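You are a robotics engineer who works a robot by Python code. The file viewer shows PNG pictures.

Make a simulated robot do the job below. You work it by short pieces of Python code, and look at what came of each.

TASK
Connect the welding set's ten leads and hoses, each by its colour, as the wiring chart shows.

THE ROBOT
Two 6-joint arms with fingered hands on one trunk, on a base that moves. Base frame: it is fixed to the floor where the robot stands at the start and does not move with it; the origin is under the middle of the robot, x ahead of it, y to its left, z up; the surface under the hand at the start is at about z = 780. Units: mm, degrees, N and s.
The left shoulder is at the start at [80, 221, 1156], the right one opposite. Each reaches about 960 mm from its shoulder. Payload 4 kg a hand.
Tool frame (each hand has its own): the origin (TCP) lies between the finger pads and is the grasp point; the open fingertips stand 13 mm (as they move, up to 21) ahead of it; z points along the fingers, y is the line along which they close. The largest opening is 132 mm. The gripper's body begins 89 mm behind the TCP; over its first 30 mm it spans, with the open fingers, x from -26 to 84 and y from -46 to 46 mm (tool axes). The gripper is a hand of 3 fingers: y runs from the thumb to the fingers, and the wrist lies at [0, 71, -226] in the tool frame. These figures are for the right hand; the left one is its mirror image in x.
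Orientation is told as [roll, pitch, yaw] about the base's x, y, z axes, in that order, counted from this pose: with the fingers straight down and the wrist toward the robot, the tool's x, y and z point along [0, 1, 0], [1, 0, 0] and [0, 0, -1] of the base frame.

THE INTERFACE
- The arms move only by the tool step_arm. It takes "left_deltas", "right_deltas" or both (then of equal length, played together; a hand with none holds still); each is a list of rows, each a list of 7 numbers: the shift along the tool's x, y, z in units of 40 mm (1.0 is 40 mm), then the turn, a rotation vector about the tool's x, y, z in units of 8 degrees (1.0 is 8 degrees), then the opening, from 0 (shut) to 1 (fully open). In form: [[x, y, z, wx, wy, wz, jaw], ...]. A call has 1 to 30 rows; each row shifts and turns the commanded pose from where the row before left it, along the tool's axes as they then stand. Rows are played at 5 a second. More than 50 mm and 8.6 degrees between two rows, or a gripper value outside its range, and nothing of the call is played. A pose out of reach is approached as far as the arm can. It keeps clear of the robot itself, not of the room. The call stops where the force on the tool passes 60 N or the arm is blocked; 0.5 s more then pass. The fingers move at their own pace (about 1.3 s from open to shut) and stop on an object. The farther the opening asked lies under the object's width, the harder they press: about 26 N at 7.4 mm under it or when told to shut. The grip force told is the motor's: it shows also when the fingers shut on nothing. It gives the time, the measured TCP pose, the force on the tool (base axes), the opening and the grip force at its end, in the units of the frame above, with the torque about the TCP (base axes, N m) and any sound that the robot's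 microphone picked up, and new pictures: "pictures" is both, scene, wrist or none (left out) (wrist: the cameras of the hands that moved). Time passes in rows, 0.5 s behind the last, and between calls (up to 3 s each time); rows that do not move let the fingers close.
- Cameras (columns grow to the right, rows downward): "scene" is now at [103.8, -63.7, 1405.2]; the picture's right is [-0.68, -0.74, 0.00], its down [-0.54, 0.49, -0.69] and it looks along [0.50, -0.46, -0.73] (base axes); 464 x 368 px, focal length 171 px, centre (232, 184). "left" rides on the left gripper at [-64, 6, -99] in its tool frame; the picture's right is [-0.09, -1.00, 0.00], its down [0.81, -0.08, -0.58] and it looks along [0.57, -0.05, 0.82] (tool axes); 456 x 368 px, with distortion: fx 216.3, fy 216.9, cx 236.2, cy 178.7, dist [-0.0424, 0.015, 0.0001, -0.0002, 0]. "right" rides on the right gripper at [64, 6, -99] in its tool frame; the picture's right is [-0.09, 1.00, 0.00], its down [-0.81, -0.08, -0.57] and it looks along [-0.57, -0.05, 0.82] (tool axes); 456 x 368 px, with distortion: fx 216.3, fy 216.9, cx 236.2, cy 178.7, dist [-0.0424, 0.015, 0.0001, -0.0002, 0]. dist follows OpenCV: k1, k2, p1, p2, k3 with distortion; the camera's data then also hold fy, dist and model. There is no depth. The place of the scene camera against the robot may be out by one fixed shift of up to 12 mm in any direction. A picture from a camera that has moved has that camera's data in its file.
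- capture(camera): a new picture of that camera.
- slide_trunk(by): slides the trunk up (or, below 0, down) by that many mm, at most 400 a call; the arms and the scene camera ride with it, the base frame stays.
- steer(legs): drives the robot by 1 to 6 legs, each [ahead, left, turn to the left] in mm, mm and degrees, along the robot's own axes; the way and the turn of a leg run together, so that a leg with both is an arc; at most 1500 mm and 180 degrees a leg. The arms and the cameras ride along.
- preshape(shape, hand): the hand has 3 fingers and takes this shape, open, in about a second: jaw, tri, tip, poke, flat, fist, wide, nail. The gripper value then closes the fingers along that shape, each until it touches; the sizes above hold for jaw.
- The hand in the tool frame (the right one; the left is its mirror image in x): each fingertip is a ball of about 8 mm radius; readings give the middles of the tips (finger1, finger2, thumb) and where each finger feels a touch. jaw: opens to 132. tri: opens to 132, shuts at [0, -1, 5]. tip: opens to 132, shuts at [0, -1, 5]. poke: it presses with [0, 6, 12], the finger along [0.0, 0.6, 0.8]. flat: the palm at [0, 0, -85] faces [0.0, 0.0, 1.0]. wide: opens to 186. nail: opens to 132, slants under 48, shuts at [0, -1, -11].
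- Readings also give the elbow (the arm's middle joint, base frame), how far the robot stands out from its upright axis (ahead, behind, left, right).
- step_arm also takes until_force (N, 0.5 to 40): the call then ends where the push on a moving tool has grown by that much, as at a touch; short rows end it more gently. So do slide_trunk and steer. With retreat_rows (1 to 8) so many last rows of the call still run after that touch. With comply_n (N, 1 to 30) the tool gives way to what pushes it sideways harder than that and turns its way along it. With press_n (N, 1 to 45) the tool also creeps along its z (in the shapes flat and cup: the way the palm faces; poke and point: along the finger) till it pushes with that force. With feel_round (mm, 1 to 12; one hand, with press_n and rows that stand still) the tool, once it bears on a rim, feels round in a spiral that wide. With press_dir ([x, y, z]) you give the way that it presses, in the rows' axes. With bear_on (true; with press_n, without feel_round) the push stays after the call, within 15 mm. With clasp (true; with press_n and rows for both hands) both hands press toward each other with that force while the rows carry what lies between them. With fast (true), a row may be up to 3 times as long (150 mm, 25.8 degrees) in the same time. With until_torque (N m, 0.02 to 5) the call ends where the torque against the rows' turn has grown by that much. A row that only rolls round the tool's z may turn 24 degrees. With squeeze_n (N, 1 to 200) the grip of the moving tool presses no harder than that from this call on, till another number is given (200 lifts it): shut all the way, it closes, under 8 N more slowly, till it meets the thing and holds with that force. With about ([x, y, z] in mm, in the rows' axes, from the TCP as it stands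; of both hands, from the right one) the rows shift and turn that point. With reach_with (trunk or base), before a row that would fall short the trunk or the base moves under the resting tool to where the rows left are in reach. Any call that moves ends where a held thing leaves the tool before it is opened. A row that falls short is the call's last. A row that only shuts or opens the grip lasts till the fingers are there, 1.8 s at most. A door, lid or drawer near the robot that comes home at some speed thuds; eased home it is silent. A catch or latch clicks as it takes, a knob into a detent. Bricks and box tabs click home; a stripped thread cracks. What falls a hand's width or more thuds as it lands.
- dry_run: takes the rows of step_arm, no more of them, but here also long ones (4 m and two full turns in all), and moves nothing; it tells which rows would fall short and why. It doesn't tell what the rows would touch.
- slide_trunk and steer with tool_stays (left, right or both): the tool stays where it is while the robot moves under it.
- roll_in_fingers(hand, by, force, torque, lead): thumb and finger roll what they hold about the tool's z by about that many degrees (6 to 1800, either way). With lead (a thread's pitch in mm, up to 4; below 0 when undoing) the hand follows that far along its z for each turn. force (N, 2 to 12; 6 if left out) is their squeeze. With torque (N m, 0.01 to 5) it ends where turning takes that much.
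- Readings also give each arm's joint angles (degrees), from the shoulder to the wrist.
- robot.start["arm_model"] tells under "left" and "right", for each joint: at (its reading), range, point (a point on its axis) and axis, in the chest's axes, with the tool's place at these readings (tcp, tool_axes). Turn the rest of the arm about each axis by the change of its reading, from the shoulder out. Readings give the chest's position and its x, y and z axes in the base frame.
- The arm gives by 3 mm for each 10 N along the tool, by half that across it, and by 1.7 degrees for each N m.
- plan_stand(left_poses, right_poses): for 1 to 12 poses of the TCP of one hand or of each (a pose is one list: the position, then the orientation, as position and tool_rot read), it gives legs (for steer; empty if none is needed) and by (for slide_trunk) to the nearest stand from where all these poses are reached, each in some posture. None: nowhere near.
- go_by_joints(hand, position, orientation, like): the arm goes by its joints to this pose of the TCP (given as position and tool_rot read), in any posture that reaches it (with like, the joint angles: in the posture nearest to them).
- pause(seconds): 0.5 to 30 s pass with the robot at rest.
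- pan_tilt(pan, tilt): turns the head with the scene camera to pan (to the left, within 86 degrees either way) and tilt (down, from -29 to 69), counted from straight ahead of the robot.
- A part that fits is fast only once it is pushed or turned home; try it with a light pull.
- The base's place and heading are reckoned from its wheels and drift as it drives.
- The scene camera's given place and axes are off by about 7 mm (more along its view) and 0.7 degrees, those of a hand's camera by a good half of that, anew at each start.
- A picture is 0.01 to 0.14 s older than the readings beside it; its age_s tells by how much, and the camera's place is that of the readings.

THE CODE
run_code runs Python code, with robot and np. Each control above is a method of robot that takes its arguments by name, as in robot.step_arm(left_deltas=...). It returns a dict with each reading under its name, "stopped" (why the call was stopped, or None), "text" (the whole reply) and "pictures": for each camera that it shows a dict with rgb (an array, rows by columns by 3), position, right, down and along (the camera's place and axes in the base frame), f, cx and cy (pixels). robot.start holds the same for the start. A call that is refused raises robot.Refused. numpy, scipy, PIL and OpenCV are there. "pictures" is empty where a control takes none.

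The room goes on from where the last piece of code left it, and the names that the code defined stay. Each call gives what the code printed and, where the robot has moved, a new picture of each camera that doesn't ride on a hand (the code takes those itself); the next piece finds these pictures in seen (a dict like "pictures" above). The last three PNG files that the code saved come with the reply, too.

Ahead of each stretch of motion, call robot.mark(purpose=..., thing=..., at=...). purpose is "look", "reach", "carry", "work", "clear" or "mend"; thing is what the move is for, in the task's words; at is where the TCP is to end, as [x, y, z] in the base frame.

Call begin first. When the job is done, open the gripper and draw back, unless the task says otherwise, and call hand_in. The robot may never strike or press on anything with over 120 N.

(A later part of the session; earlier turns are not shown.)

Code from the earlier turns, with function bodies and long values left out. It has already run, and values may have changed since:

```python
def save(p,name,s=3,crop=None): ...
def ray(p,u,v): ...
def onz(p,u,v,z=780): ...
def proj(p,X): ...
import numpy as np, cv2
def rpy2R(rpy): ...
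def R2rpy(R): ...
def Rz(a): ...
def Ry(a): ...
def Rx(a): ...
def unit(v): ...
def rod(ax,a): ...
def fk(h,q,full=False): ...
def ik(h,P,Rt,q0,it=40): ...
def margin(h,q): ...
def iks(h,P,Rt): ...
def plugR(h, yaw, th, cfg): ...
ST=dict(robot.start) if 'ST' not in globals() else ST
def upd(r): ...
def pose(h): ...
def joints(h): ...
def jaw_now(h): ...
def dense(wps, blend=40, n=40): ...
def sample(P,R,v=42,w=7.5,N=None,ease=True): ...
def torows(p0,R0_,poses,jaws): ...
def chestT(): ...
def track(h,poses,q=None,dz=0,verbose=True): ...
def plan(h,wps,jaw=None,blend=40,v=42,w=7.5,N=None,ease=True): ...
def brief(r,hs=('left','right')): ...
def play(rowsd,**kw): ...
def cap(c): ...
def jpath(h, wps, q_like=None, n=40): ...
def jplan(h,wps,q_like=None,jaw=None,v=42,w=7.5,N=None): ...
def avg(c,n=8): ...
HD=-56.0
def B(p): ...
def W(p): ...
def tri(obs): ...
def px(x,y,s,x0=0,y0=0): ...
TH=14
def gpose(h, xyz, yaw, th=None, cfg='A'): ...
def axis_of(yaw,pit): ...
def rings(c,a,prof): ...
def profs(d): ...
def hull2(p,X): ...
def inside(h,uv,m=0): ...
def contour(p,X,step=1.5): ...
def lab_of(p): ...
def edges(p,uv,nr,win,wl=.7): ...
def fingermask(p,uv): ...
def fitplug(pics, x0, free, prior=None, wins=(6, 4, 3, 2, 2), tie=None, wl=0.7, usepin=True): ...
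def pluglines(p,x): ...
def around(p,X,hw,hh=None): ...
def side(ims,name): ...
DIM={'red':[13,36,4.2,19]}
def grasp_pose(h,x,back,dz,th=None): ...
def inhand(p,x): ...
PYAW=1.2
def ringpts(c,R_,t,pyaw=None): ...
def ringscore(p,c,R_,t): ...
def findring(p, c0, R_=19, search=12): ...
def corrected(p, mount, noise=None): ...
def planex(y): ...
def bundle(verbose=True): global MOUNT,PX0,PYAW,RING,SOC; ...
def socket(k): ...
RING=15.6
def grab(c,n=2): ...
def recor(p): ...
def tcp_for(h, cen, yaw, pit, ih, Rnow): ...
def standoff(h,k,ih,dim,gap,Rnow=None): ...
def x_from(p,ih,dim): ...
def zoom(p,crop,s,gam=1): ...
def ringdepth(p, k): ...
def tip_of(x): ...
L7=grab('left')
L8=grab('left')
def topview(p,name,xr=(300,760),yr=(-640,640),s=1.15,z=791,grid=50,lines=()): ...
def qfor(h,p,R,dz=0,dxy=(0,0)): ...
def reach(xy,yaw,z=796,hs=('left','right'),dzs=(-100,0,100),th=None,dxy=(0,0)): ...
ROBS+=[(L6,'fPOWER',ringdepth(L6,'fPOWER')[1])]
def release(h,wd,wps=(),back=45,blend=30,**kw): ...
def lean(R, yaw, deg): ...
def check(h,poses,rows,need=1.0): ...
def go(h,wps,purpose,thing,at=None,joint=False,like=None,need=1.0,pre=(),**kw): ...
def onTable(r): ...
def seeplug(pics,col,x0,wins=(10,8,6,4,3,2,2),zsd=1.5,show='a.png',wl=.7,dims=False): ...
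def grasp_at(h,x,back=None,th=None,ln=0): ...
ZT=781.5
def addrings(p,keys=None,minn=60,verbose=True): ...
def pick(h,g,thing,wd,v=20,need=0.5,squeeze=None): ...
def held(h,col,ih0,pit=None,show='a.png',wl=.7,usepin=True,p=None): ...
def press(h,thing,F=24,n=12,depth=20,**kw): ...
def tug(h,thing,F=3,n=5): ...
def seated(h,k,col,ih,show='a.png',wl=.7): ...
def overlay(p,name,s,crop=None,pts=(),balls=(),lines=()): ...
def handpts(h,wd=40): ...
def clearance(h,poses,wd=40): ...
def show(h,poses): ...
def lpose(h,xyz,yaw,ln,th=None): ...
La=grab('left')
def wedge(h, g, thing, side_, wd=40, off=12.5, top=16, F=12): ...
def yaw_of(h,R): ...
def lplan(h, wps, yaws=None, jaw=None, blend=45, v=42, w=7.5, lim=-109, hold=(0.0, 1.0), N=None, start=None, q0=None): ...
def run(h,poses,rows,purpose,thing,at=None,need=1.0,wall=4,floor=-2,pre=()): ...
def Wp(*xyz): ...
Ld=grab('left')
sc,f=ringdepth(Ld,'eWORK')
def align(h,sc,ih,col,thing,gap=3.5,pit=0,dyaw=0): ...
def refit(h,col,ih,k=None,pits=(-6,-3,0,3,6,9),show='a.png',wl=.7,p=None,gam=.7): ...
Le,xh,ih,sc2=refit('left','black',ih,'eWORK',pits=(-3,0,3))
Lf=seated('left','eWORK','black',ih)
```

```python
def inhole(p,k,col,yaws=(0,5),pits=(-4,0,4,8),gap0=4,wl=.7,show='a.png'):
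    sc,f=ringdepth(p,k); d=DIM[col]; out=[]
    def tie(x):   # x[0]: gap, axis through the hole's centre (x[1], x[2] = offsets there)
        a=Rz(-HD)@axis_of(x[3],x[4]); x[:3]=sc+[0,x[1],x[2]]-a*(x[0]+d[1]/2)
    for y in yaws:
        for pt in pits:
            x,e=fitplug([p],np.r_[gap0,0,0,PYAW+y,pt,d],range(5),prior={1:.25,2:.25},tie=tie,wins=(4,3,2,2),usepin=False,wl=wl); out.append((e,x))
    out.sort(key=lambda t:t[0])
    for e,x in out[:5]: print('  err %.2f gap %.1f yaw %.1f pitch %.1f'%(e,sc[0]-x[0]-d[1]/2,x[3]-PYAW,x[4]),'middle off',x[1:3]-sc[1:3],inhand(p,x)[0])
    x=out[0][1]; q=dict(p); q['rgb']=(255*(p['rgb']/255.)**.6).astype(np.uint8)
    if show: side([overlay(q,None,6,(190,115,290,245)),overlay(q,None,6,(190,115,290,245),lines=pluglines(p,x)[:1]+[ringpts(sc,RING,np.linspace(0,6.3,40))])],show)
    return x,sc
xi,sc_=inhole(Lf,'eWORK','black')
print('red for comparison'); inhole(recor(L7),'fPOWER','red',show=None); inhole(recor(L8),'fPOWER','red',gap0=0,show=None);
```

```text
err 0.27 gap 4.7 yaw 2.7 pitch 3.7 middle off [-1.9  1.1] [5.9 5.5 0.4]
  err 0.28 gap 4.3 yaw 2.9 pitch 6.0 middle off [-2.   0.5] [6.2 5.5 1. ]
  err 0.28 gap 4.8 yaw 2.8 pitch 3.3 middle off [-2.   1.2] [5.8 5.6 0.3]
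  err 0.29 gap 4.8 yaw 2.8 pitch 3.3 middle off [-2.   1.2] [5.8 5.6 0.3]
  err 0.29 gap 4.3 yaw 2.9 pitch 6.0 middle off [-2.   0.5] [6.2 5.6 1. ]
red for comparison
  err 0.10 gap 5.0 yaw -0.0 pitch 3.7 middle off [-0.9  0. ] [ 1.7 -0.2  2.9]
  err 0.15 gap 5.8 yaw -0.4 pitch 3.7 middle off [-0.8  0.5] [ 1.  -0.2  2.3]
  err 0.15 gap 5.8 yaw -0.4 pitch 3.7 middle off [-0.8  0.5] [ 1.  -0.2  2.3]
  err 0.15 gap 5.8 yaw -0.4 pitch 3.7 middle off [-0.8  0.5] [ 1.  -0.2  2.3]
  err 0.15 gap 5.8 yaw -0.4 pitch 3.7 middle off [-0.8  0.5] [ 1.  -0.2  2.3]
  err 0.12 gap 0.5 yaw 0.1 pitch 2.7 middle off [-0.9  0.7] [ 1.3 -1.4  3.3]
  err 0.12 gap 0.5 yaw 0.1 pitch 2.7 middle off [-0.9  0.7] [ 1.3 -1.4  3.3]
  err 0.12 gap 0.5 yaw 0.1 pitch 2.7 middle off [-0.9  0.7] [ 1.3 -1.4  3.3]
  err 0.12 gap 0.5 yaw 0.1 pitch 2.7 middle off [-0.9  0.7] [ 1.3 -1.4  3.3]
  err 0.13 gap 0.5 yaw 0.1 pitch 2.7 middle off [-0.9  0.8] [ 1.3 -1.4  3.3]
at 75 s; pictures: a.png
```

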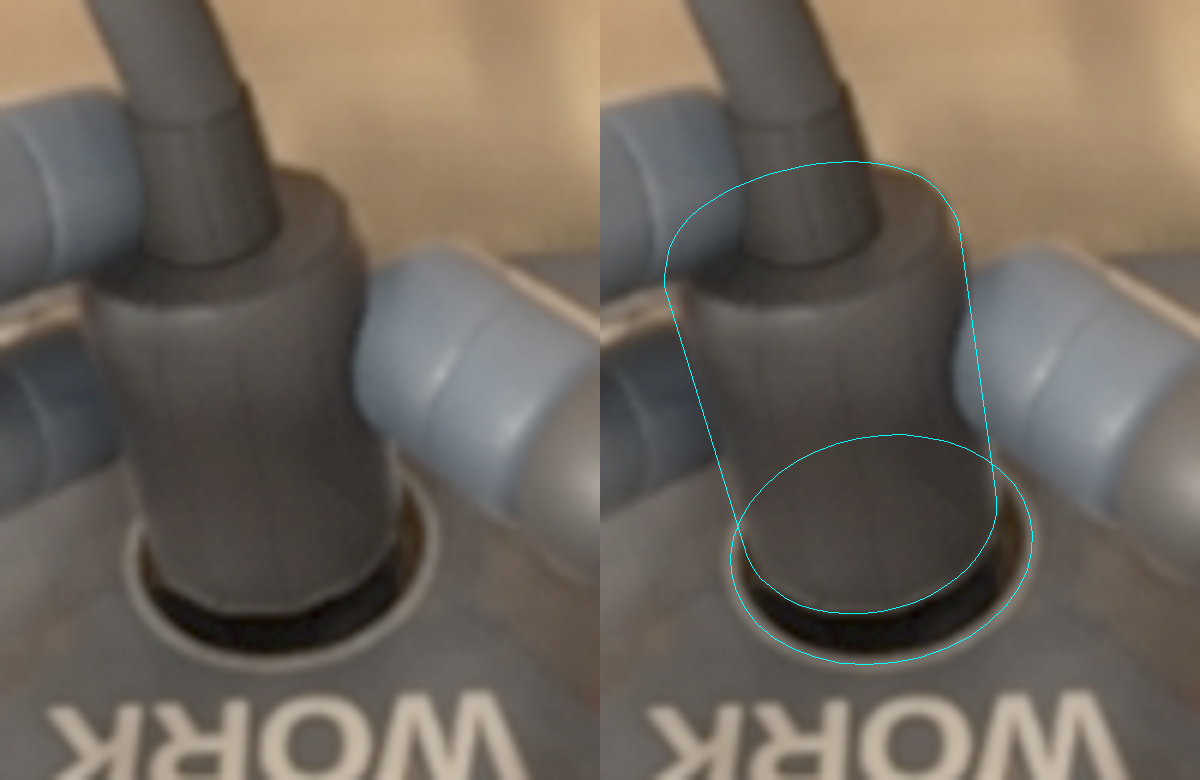

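```python
print(sc_, ringdepth(Lf,'eSENSE')[0], socket('eSENSE'))
assert abs(sc_[0]-700)<5
p0,R_=pose('left'); n_=axis_of(PYAW,0); lf=np.cross([0,0,1.],n_)
robot.mark(purpose='work',thing='black lead, first plug, pressed home in WORK',at=(p0+5*n_).round().tolist())
rows=[list(R_.T@(lf*0.7)/40)+[0,0,0,0]]*3+[[0,0,0,0,0,0,0]]*4
r=play({'left':rows},press_n=35,press_dir=(R_.T@n_).tolist()); print('went',Rz(-HD)@(pose('left')[0]-p0),'F',Rz(-HD)@np.array(r['left_ft_force']))
Lg=grab('left'); xi,sc_=inhole(Lg,'eWORK','black',gap0=2); print(sc_)
```

```text
[700.1 397.8 831.1] [700.7 398.  906.3] [698.7 396.7 906. ]
t 77.0 stopped: None {'heard': 'snap'}
  left [890.5, -257.6, 831.8] [6.5, -1.5, -155.8] F [-21.0, 25.1, 8.8] M [-0.01, 0.15, -0.27] w 23.6 g 25.7 q [ 11.9  37.3  36.3 -39.6 -58.7 -92.8]
  >> left_mean force: [-19.0, 25.17, 7.9]
  >> left_touch: [[-7.7, 18.4, 4.1], [11.2, 18.1, 4.4], [1.4, -5.0, 1.0]]
  >> right_mean force: [-0.13, -0.19, 0.28]
  >> left joints allow a turn about the tool's z of: [50.0, -10.0]
  >> heard: snap
went [3.6 0.6 0. ] F [-32.6  -3.4   8.8]
  err 0.14 gap 0.2 yaw 4.2 pitch 7.4 middle off [-1.6  0.2] [7.3 5.6 2.2]
  err 0.19 gap 2.8 yaw 3.2 pitch 6.7 middle off [-1.6  4.2] [ 5.3  6.2 -2. ]
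  err 0.25 gap 2.7 yaw 3.6 pitch 7.8 middle off [-1.6  4.1] [ 5.3  6.2 -1.9]
  err 0.26 gap 2.4 yaw 8.7 pitch 14.4 middle off [-0.7  3.9] [ 5.4  5.3 -1.7]
  err 0.28 gap 2.6 yaw 8.7 pitch 15.4 middle off [-0.8  4.1] [ 5.2  5.3 -1.9]
[700.7 397.7 830.4]
at 77 s; pictures: scene, a.png
```

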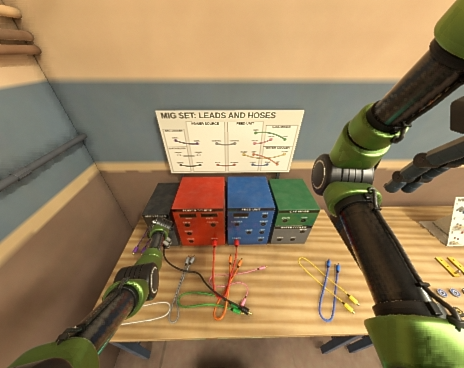

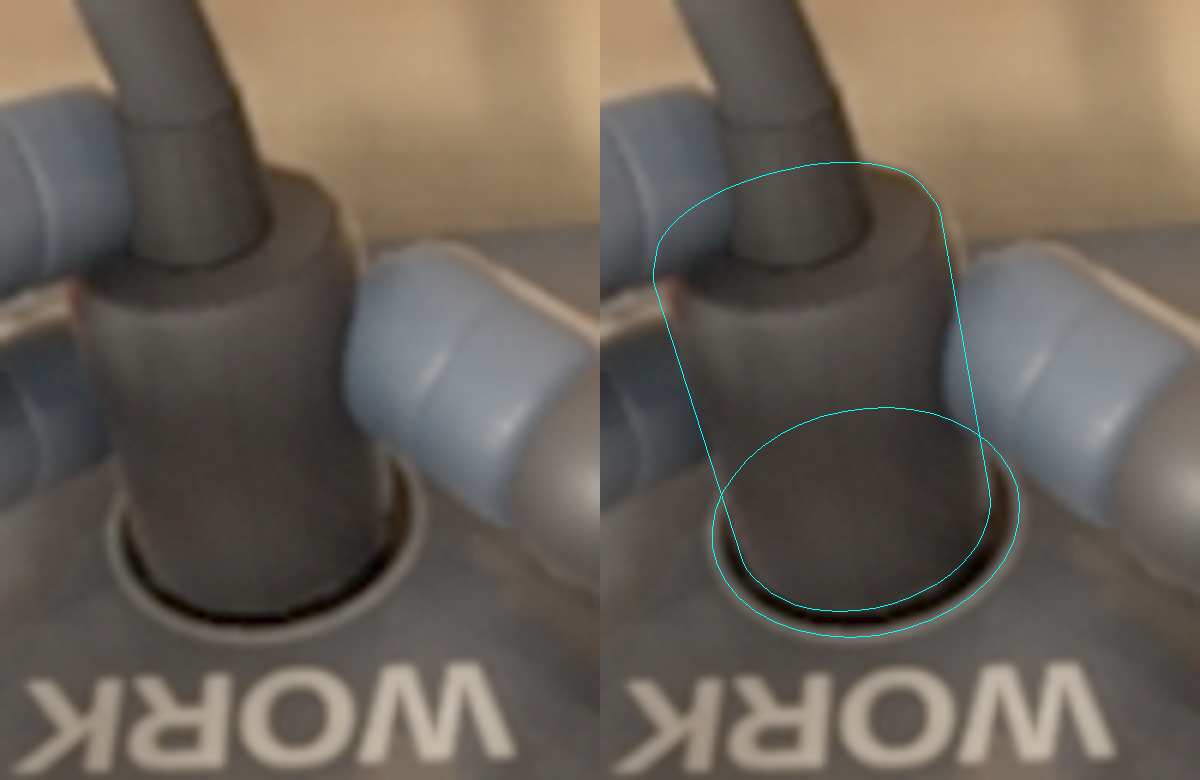

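```python
r=tug('left','black lead, first plug',F=2,n=5)
Fb=Rz(-HD)@np.array(r['left_ft_force']); assert Fb[0]>1.5 and not r.get('heard')
def away(h,wp,thing,wd,wd0=None,back=30,yaws=None,vias=(),blend=None,at=None,hold=(0.08,0.95),**kw):
    # let go, draw back from the panel and go on to the next grasp in one flow
    p0,R_=pose(h); n=axis_of(PYAW,0); w1=(p0-R_[:,2]*back-n*25,None); wd0=wd0 or wd
    poses,rows=lplan(h,[w1]+list(vias)+[wp],yaws=yaws,jaw=wd/132,blend=blend or [25]+[70]*len(vias),hold=hold,**kw)
    for rw in rows[:2]: rw[6]=wd0/132
    return run(h,poses,rows,'reach',thing,at=at,pre=[[0,0,0,0,0,0,wd0/132]],wall=-3)
wp=gpose('left',[368,-76,860],-112); print(qfor('left',*wp))
r=away('left',wp,'black lead, second plug (after letting go of the first)',36,wd0=40,vias=[Wp(520,150,900)],at=W([366,-77,798]))
La=grab('left'); x=seeplug([La],'black',[364,-80,-112])
```

```text
t 78.6 stopped: None {}
  left [888.7, -255.9, 834.9] [8.4, -1.2, -155.3] F [6.3, -10.8, -2.5] M [0.02, 0.02, 0.14] w 22.5 g 25.7 q [ 12.   32.   46.6 -38.3 -61.1 -94.4]
  >> left_mean force: [-1.63, 2.44, 1.23]
  >> left_touch: [[-11.0, 16.2, 5.0], [10.6, 17.5, 4.9], [1.0, -5.7, 2.0]]
  >> right_mean force: [-0.03, 0.1, -0.22]
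  >> left joints allow a turn about the tool's z of: [50.0, -30.0]
  pull went [-2.4 -0.5  3.1] F [12.5 -0.8 -2.5]
(19.0, array([ -43.,   -8.,  103.,   -4.,  -53., -153.]))
  max lean 0 clear of units 19, bench 55; left margin 12.3 end q [ -43.   -8.  103.   -4.  -53. -153.]
t 84.8 stopped: None {}
  left [312.8, -261.5, 860.4] [14.1, -0.4, 101.9] F [-0.2, 0.1, -0.4] M [0.0, -0.04, 0.02] w 36.3 g 0.1 q [ -44.    -9.2  104.2   -4.5  -53.6 -151.8]
  >> left joints allow a turn about the tool's z of: [10.0, -100.0]
  bench [357.  -78.2 860.4] aim [368. -76. 860.] 19 rows
Traceback (most recent call last):
  File "code50", line 11, in <module>
    r=away('left',wp,'black lead, second plug (after letting go of the first)',36,wd0=40,vias=[Wp(520,150,900)],at=W([366,-77,798]))
  File "code50", line 9, in away
    return run(h,poses,rows,'reach',thing,at=at,pre=[[0,0,0,0,0,0,wd0/132]],wall=-3)
AssertionError: fell short
at 85 s; pictures: scene
```

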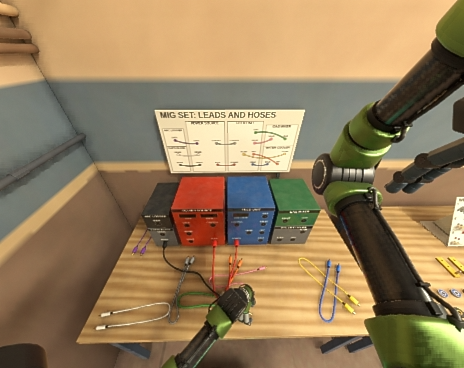

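```python
La=grab('left'); x=seeplug([La],'black',[364,-80,-112])
```

```text
black [ 367.3  -73.1  794.2 -143.6    0.    12.6   34.5    4.1   17.7] err 0.14
at 85 s; pictures: a.png
```

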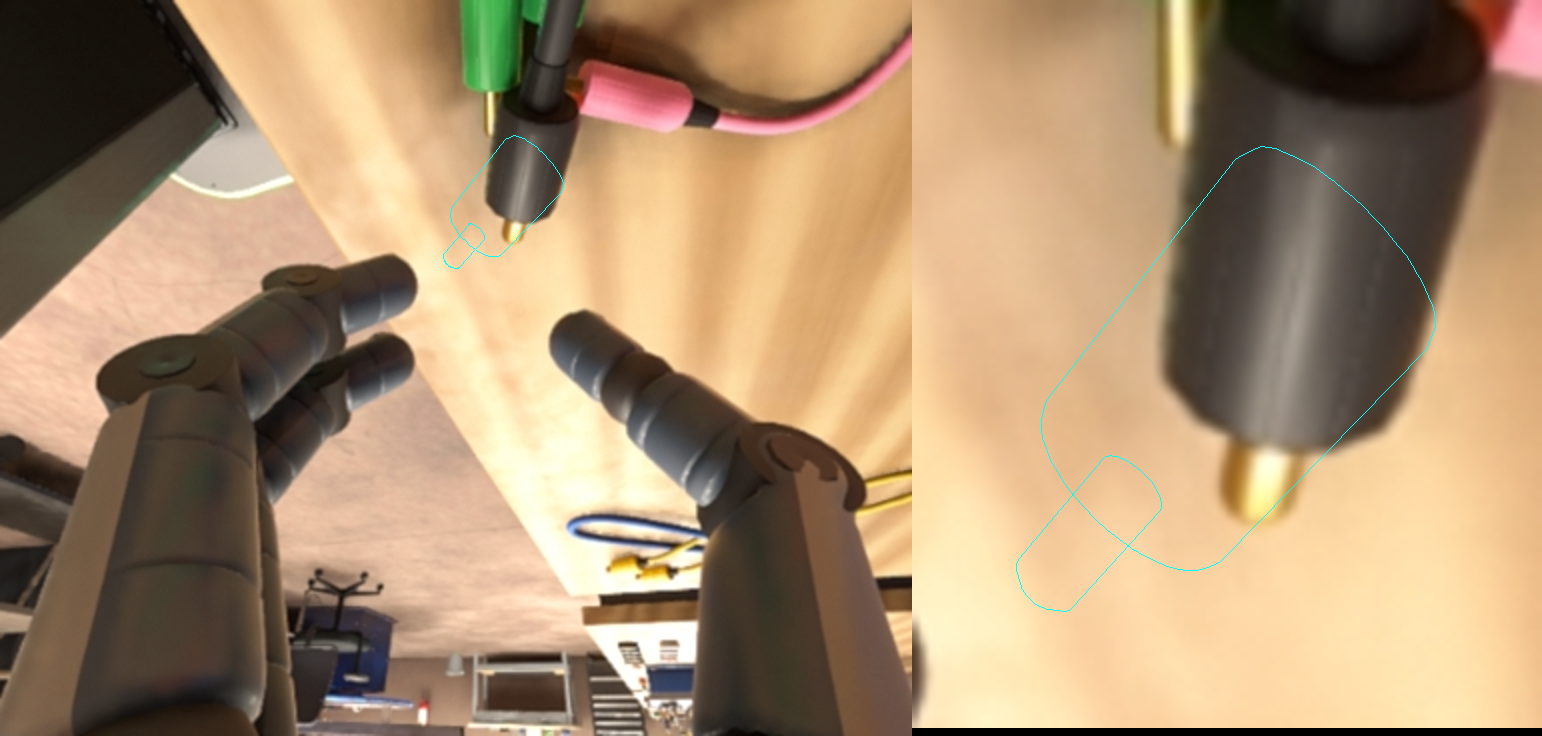

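```python
def clickplug(p,col,rear,tip,s=2,pits=(0,),show='a.png',wl=.7,dims=False,d=None,zsd=1.5):
    d=DIM[col] if d is None else d; best=None
    for pit in pits:
        sp=np.sin(np.radians(pit)); zc=ZT+d[0]+abs(sp)*d[1]/2
        A=B(onz(p,*px(*rear,s),zc-sp*d[1]/2)); T=B(onz(p,*px(*tip,s),zc+sp*(d[1]/2+d[3]))); a=unit(T-A)
        c=A+(T-A)*(d[1]/2)/(d[1]+d[3]); x0=np.r_[c,np.degrees(np.arctan2(a[1],a[0])),pit,d]
        x,e=fitplug([p],x0,[0,1,3],wins=(6,4,3,2),wl=wl)
        x,e=fitplug([p],x,[0,1,3,5,6,7,8] if dims else [0,1,2,3],wins=(3,2,2,2),prior=None if dims else {2:zsd*.35},wl=wl); print(col,x,'err %.2f'%e,'click length %.1f'%np.linalg.norm(T-A))
        if best is None or e<best[0]: best=(e,x)
    x=best[1]
    if show: side([overlay(p,None,2,lines=pluglines(p,x)),overlay(p,None,7,around(p,W(x[:3]),45,52),lines=pluglines(p,x))],show)
    return x
x=clickplug(La,'black',(541,103),(513,236),pits=(0,-5,-10,-15,-20),zsd=4)
topview(La,'b.png',xr=(310,450),yr=(-130,10),s=6,grid=10)
```

```text
black [ 378.3  -59.7  795.3 -113.4    0.    12.6   34.5    4.1   17.7] err 0.34 click length 46.9
black [ 378.3  -59.7  795.5 -112.7   -5.    12.6   34.5    4.1   17.7] err 0.25 click length 49.0
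black [ 378.1  -59.5  796.7 -111.9  -10.    12.6   34.5    4.1   17.7] err 0.15 click length 51.5
black [ 378.1  -59.2  797.7 -111.3  -15.    12.6   34.5    4.1   17.7] err 0.25 click length 54.3
black [ 378.1  -58.9  798.7 -110.4  -20.    12.6   34.5    4.1   17.7] err 0.49 click length 57.3
at 85 s; pictures: a.png, b.png
```

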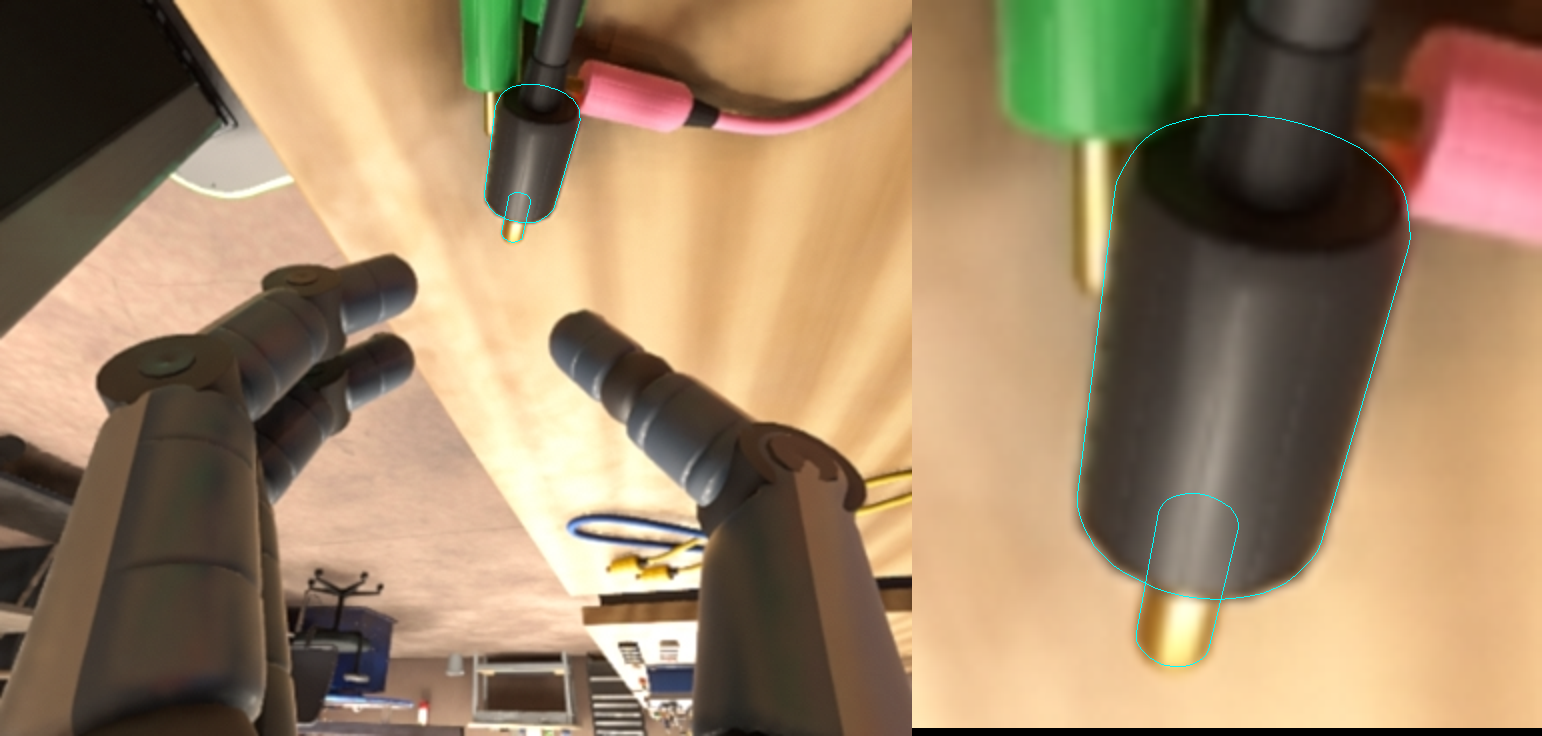

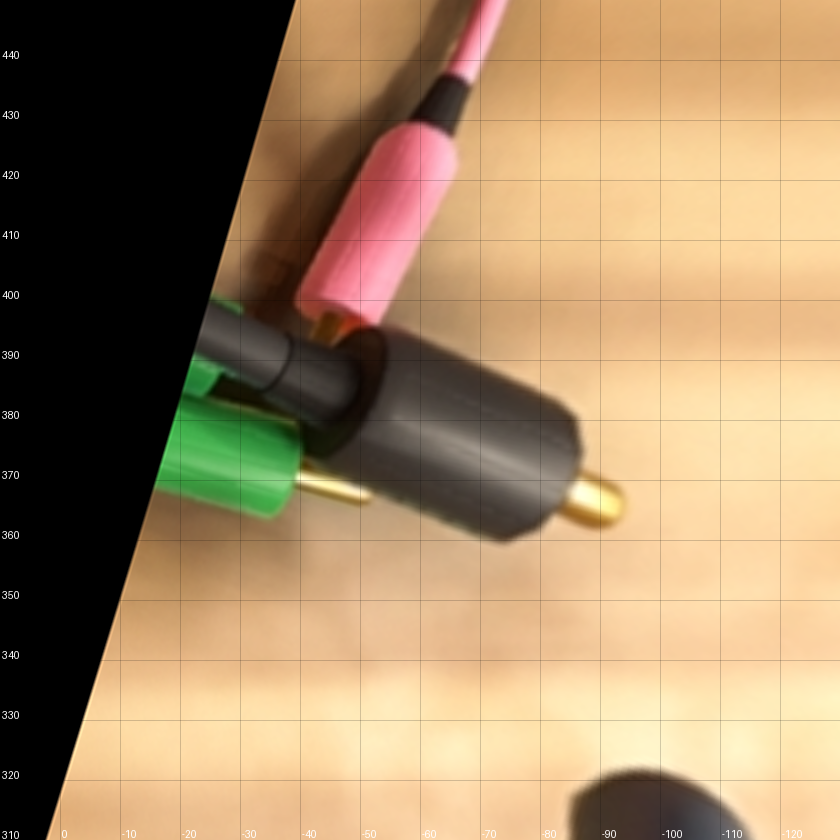

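```python
def grasp_at(h,x,back=None,th=None,ln=0,sink=0):
    th=TH if th is None else th
    back=(23-x[6]/2)-2.0 if back is None else back
    R=plugR(h,x[3]+HD,th+x[4],'A')
    if ln: R=lean(R,x[3],ln)
    a=axis_of(x[3],x[4]); up=unit(-R[:,2]+a*(R[:,2]@a))
    p=W(x[:3])-back*a+(4.3-sink)*up
    low=min((p+R@np.array(t))[2] for t in ([12,x[5]+12,5],[-12,x[5]+12,5],[0,-x[5]-12,4]))-9.2
    bottom=x[2]-x[5]*np.cos(np.radians(x[4]))-abs(np.sin(np.radians(x[4])))*x[6]/2
    p[2]+=max(0,min(bottom,ZT+1)-0.5-low)
    return p,R
g=grasp_at('left',x,back=3); a=axis_of(x[3],0); U=np.array([0,0,1.])
poses,_=plan('left',[(g[0]+9*a+26*U,g[1]),(g[0]+9*a+12*U,g[1])],v=24,w=6,blend=10)
poses+=[(g[0]+i*a+j*U,g[1]) for i,j in ((9,6),(7.5,1.5),(4,0),(1.5,0),(0,0))]
rows=torows(*pose('left'),poses,[33/132]*len(poses)); check('left',poses,rows)
robot.mark(purpose='reach',thing='black lead, second plug',at=g[0].round().tolist())
r=play({'left':rows+[[0,0,0,0,0,0,33/132]]}); print(B(r['left_position']),B(g[0]))
Lb=grab('left'); xb,e=fitplug([Lb],x,range(4),wins=(6,4,3,2,2)); ih0=inhand(Lb,xb); print(xb,e,ih0[0],ih0[1]*100)
overlay(Lb,'a.png',3,lines=pluglines(Lb,xb))
```

```text
left margin 21.0 end q [ -45.   -6.   92.  -16.  -48. -149.]
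t 87.0 stopped: None {}
  left [343.3, -268.7, 800.2] [4.2, -0.2, 102.0] F [-1.3, -1.0, -0.4] M [0.01, 0.03, 0.02] w 32.6 g 0.1 q [ -44.7   -5.9   91.9  -15.1  -48.3 -149.7]
  >> left_touch: [[-18.0, 23.1, 6.0], -, -]
  >> left joints allow a turn about the tool's z of: [10.0, -120.0]
[380.  -56.9 800.2] [379.  -57.5 801.4]
[ 381.5  -55.9  797.1 -114.3  -10.    12.6   34.5    4.1   17.7] 0.22413776852928052 [-1.7 -1.   3. ] [96.9  4.  24.5]
at 87 s; pictures: scene, a.png
```

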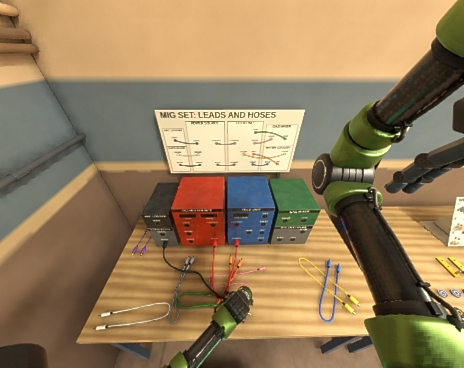

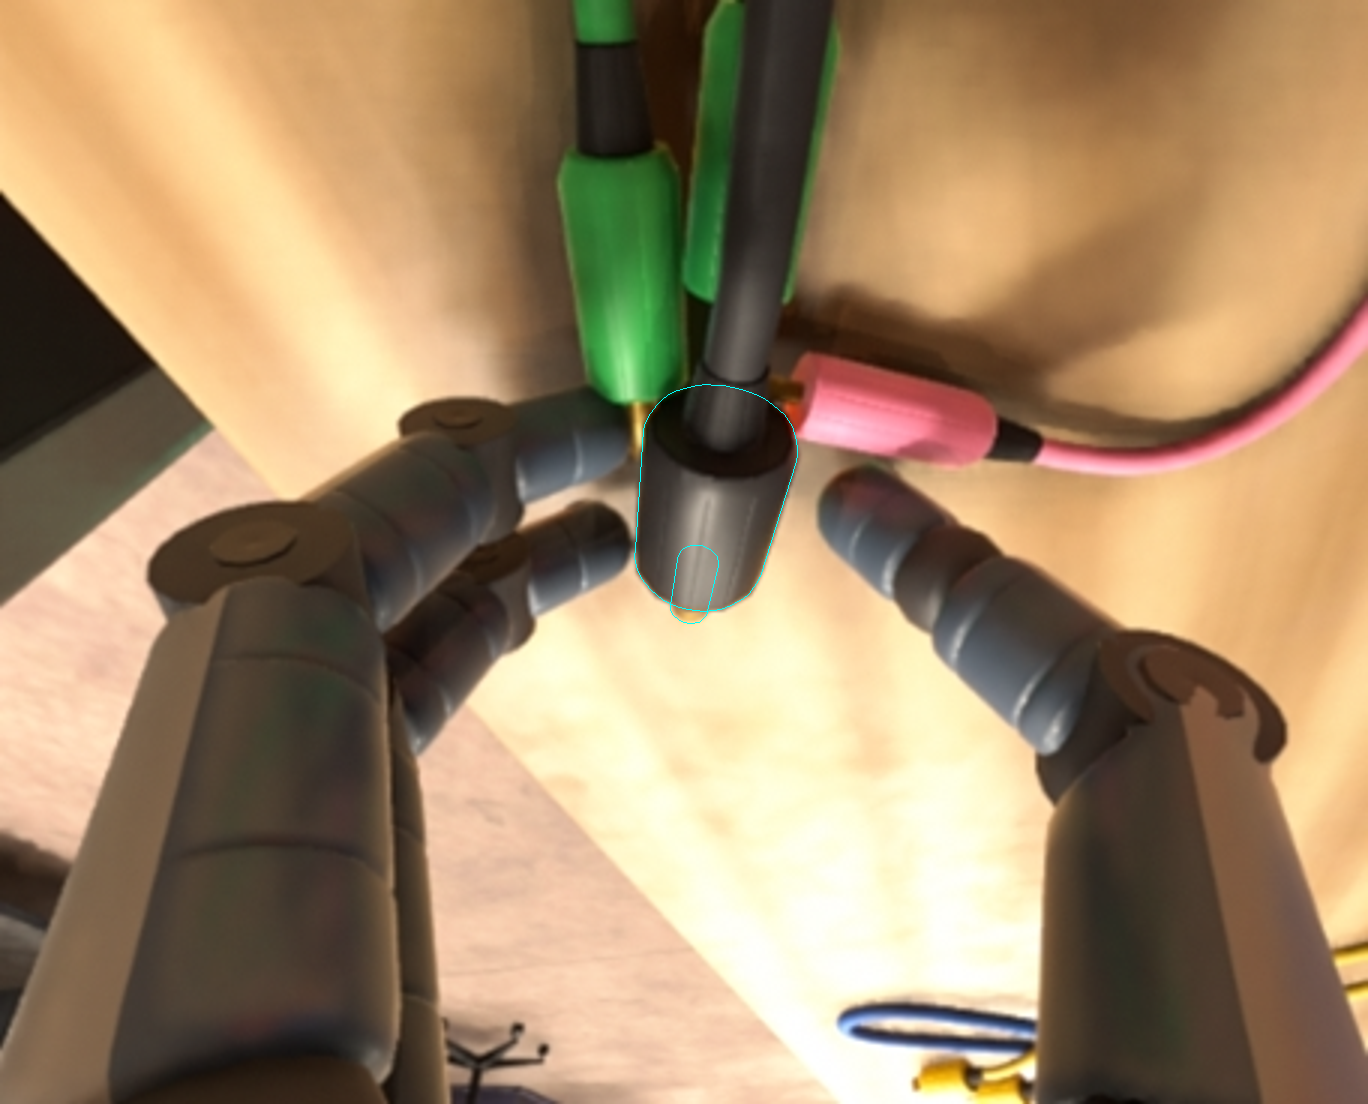

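```python
p0,R_=pose('left')
robot.mark(purpose='reach',thing='black lead, second plug',at=(p0+3*U).round().tolist())
r=play({'left':[list(R_.T@(3*U-1*a)/40)+[0,0,0,33/132],[0,0,0,0,0,0,33/132],[0,0,0,0,0,0,0]]}); print(r['left_fingertips'])
Lc,xh,ih,_=refit('left','black',(ih0[0]+[0,0,3],ih0[1]),pits=(-3,0,3,6))
```

```text
t 88.7 stopped: None {}
  left [344.8, -268.7, 803.1] [4.2, -0.2, 102.0] F [-0.4, -0.7, 0.5] M [-0.02, 0.01, 0.0] w 21.4 g 18.3 q [ -44.7   -6.1   92.5  -15.   -48.6 -149.9]
  >> left_mean force: [-0.52, 0.04, 0.46]
  >> left_touch: [[-12.2, 15.2, 5.4], [11.3, 14.2, 5.3], [-0.1, -11.4, 3.9]]
  >> right_mean force: [0.11, 0.06, -0.23]
  >> left joints allow a turn about the tool's z of: [10.0, -120.0]
[[-11.5, 19.9, 5.3], [11.5, 18.9, 5.1], [0.3, -17.3, 2.4]]
  pitch scan [(np.float64(-13.0), 0.25, [368.7, -85.8, 790.4]), (np.float64(-10.0), 0.28, [368.2, -86.6, 790.8]), (np.float64(-7.0), 0.34, [367.8, -87.3, 791.6]), (np.float64(-4.0), 0.39, [367.5, -88.0, 792.3])]
held [ 381.6  -54.6  797.6 -112.5  -11.5] err 0.15 tip [368.5 -86.2 790.6] in hand [-1.7 -0.3  5.4] [96.3  0.8 27. ]
at 89 s; pictures: scene, a.png
```

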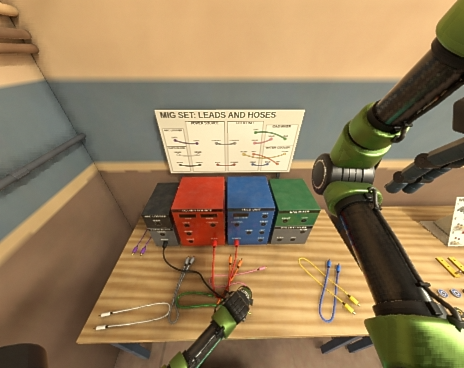

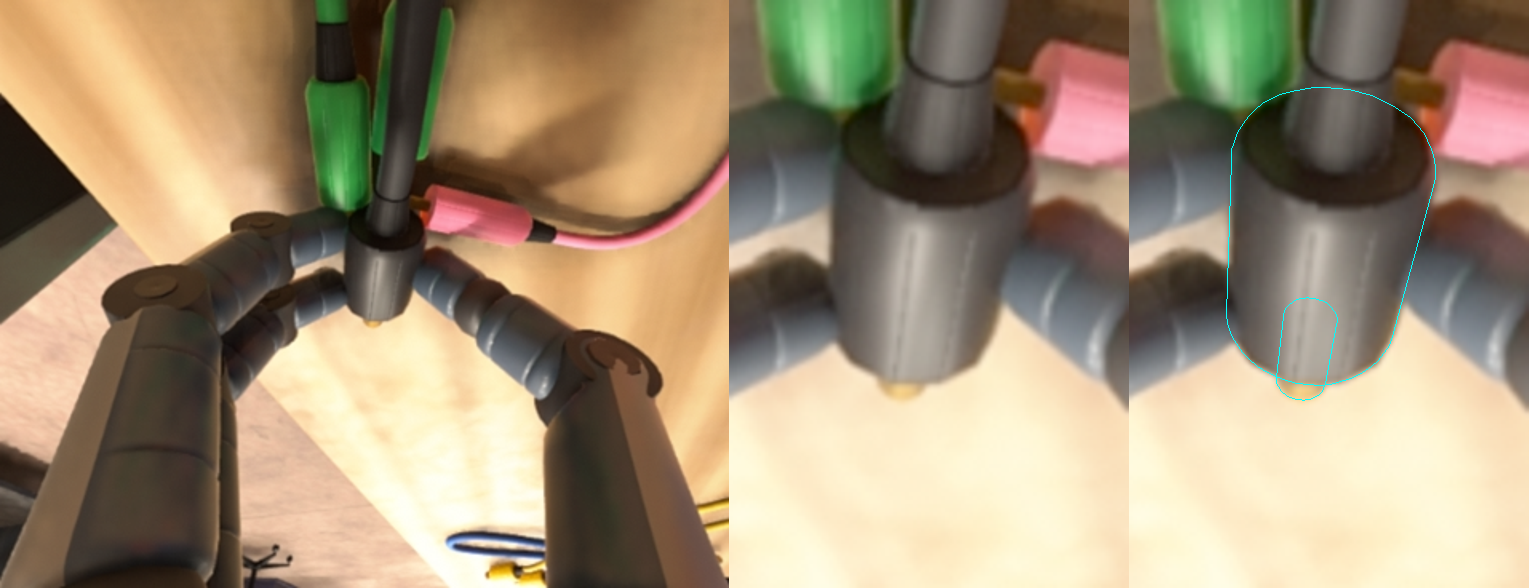

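```python
g=standoff('left','pMINUS',ih,DIM['black'],16); p0,R_=pose('left')
poses,rows=lplan('left',[(p0+[0,0,85],None),Wp(540,40,900),Wp(605,235,860),g],yaws=(-112,0),hold=(0.08,0.8),blend=[50,100,45])
r=run('left',poses,rows,'carry','black lead, second plug, to POWER SOURCE MINUS')
Ld,xh,ih,sc=refit('left','black',ih,'pMINUS')
```

```text
max lean 0 clear of units 30, bench 30; left margin 20.8 end q [ -6.  24.  59. -43. -78. -68.]
t 93.6 stopped: None {}
  left [747.3, -328.3, 839.2] [15.6, 0.4, -143.3] F [-0.2, -0.2, 1.9] M [0.06, 0.13, 0.08] w 21.0 g 26.0 q [ -6.1  23.   60.3 -43.2 -78.7 -68.7]
  >> left_touch: [[-10.9, 14.0, 2.7], [10.6, 13.4, 6.1], [-0.8, -11.0, 5.2]]
  >> left joints allow a turn about the tool's z of: [80.0, -260.0]
  bench [655.4 244.7 839.2] aim [653.6 244.5 836.5] 21 rows
  pitch scan [(np.float64(-6.1), 0.25, [691.9, 245.3, 825.8]), (np.float64(-3.1), 0.28, [692.8, 244.7, 827.1]), (np.float64(-0.1), 0.31, [692.8, 244.1, 829.5]), (np.float64(2.9), 0.38, [694.1, 243.5, 829.3]), (np.float64(5.9), 0.39, [694.5, 242.9, 830.6]), (np.float64(8.9), 0.34, [689.1, 245.5, 841.0])]
held [655.9 244.  830.9   2.8  -9.4] err 0.21 tip [690.4 245.7 825.2] in hand [-1.7  0.7  8.1] [90.6 -0.1 42.3]
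socket [705.2 247.4 830.2] (map [704.3 246.6 830.9] ) ring pts 77 err 0.10  socket - tip [14.8  1.7  5. ]
at 95 s; pictures: scene, a.png
```

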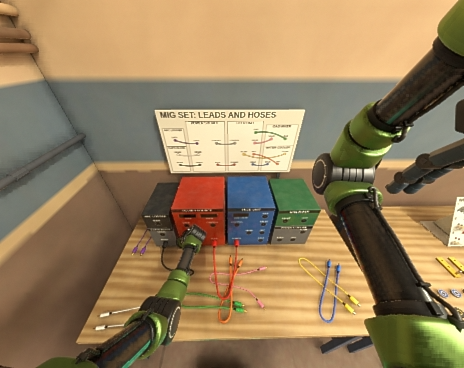

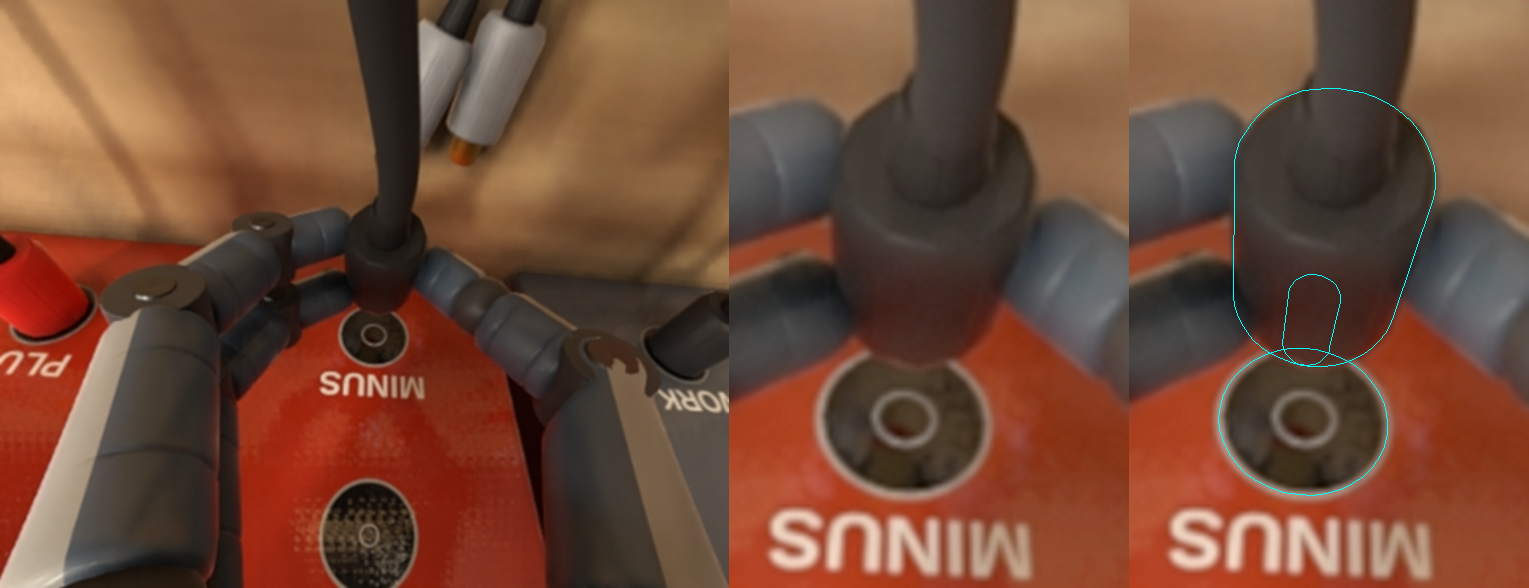

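```python
Ld,xh,ih,sc=refit('left','black',ih,'pMINUS',pits=(-12,-9,-6,-3,0),p=Ld,gam=.5)
S7=grab('scene'); save(S7,'b.png',7,(100,200,290,340))
```

```text
pitch scan [(np.float64(-21.4), 0.4, [682.4, 245.6, 824.8]), (np.float64(-18.4), 0.28, [684.9, 245.9, 824.5]), (np.float64(-15.4), 0.22, [687.1, 246.1, 824.3]), (np.float64(-12.4), 0.21, [688.7, 245.9, 824.8]), (np.float64(-9.4), 0.21, [690.4, 245.8, 825.1])]
held [655.8 244.  831.1   2.9  -9.7] err 0.21 tip [690.2 245.7 825.2] in hand [-1.8  0.7  7.9] [90.4 -0.1 42.7]
socket [705.2 247.4 830.2] (map [704.3 246.6 830.9] ) ring pts 77 err 0.10  socket - tip [15.   1.7  5. ]
at 97 s; pictures: a.png, b.png
```

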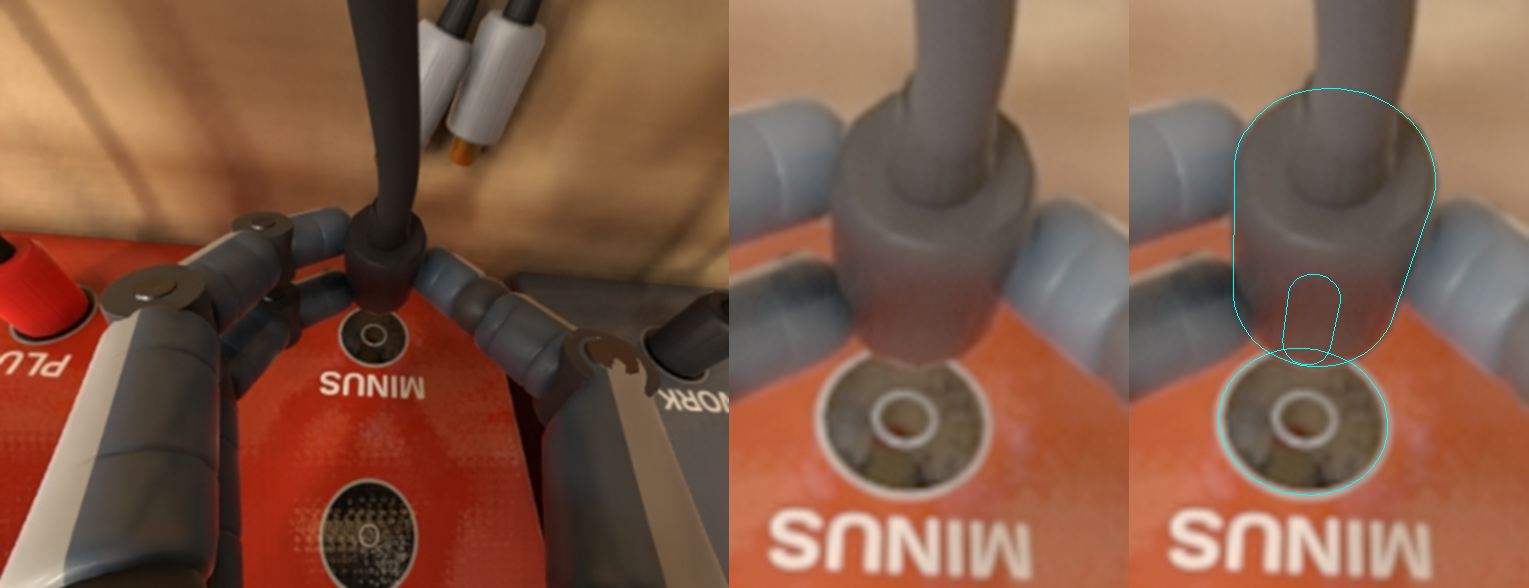

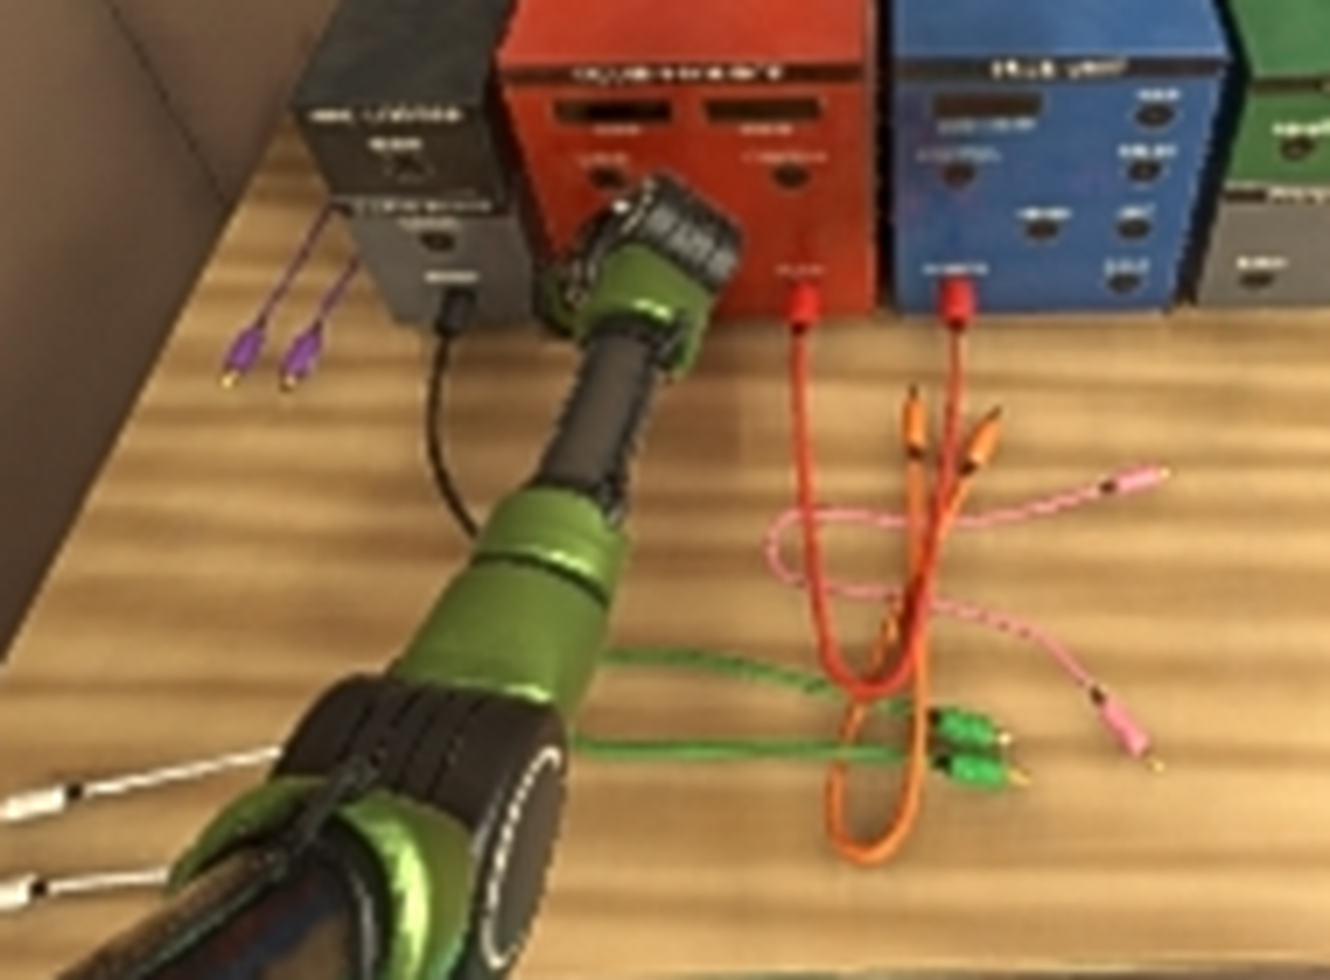

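```python
x0=xh.copy(); x0[4]=-12; xh,e=fitplug([Ld],x0,range(4),wins=(3,2,2)); ih=inhand(Ld,xh)
ROBS.append((Ld,'pMINUS',Ld['ring']))
r=align('left',sc,ih,'black','black lead, second plug, into MINUS',gap=4.5)
Le,xh,ih,sc2=refit('left','black',ih,'pMINUS',pits=(-9,-6,-3,0,3),gam=.5)
```

```text
left margin 37.8 end q [ -6.  18.  64. -47. -69. -60.]
  shift [ 9.4  2.  -2. ] clear at the end -3
t 98.3 stopped: None {}
  left [755.7, -333.6, 836.2] [27.5, 0.2, -144.4] F [0.5, -0.1, -1.5] M [0.01, 0.07, 0.02] w 20.1 g 26.6 q [ -6.   17.1  65.7 -47.  -69.3 -60.4]
  >> left_touch: [[-11.2, 13.8, 2.6], [6.6, 11.6, 10.8], [-0.6, -11.1, 5.2]]
  >> left joints allow a turn about the tool's z of: [70.0, -260.0]
  pitch scan [(np.float64(-9.1), 0.25, [705.0, 248.7, 819.0]), (np.float64(-6.1), 0.5, [696.1, 247.5, 830.6]), (np.float64(-3.1), 0.44, [698.0, 248.4, 831.1]), (np.float64(-0.1), 0.35, [700.2, 247.9, 831.5]), (np.float64(2.9), 0.29, [702.9, 248.9, 831.1])]
held [666.3 247.5 827.4   3.1 -15.3] err 0.25 tip [699.9 249.3 818.2] in hand [-2.5  1.3  8.6] [73.3 -2.4 67.9]
socket [704.5 247.6 830.2] (map [704.3 246.6 830.9] ) ring pts 49 err 0.09  socket - tip [ 4.6 -1.7 12. ]
at 98 s; pictures: scene, a.png
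```

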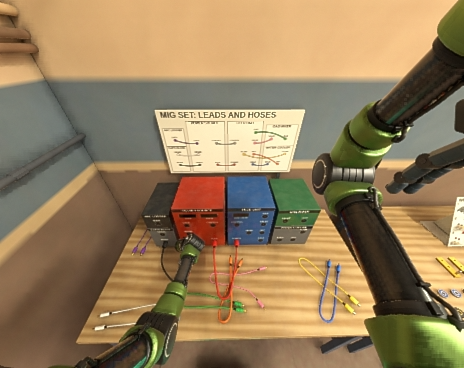

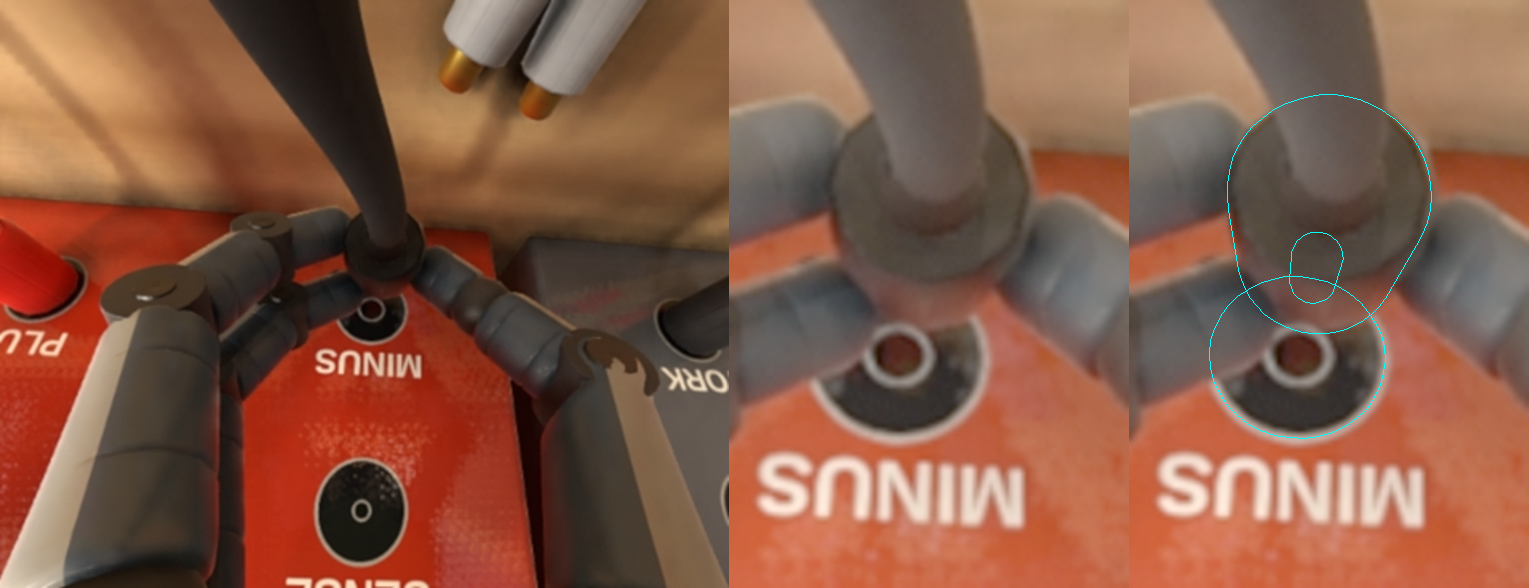

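```python
S8=grab('scene',4); save(S8,'a.png',9,(125,215,255,325)); print(ST['left_fingertips'],ST['left_elbow'])
Le=grab('left'); save(Le,'b.png',2.5)
```

```text
[[-12.6, 18.6, 4.9], [12.1, 15.4, 4.4], [-0.6, -16.4, 2.6]] [478.5, 8.0, 1118.5]
at 98 s; pictures: a.png, b.png
```

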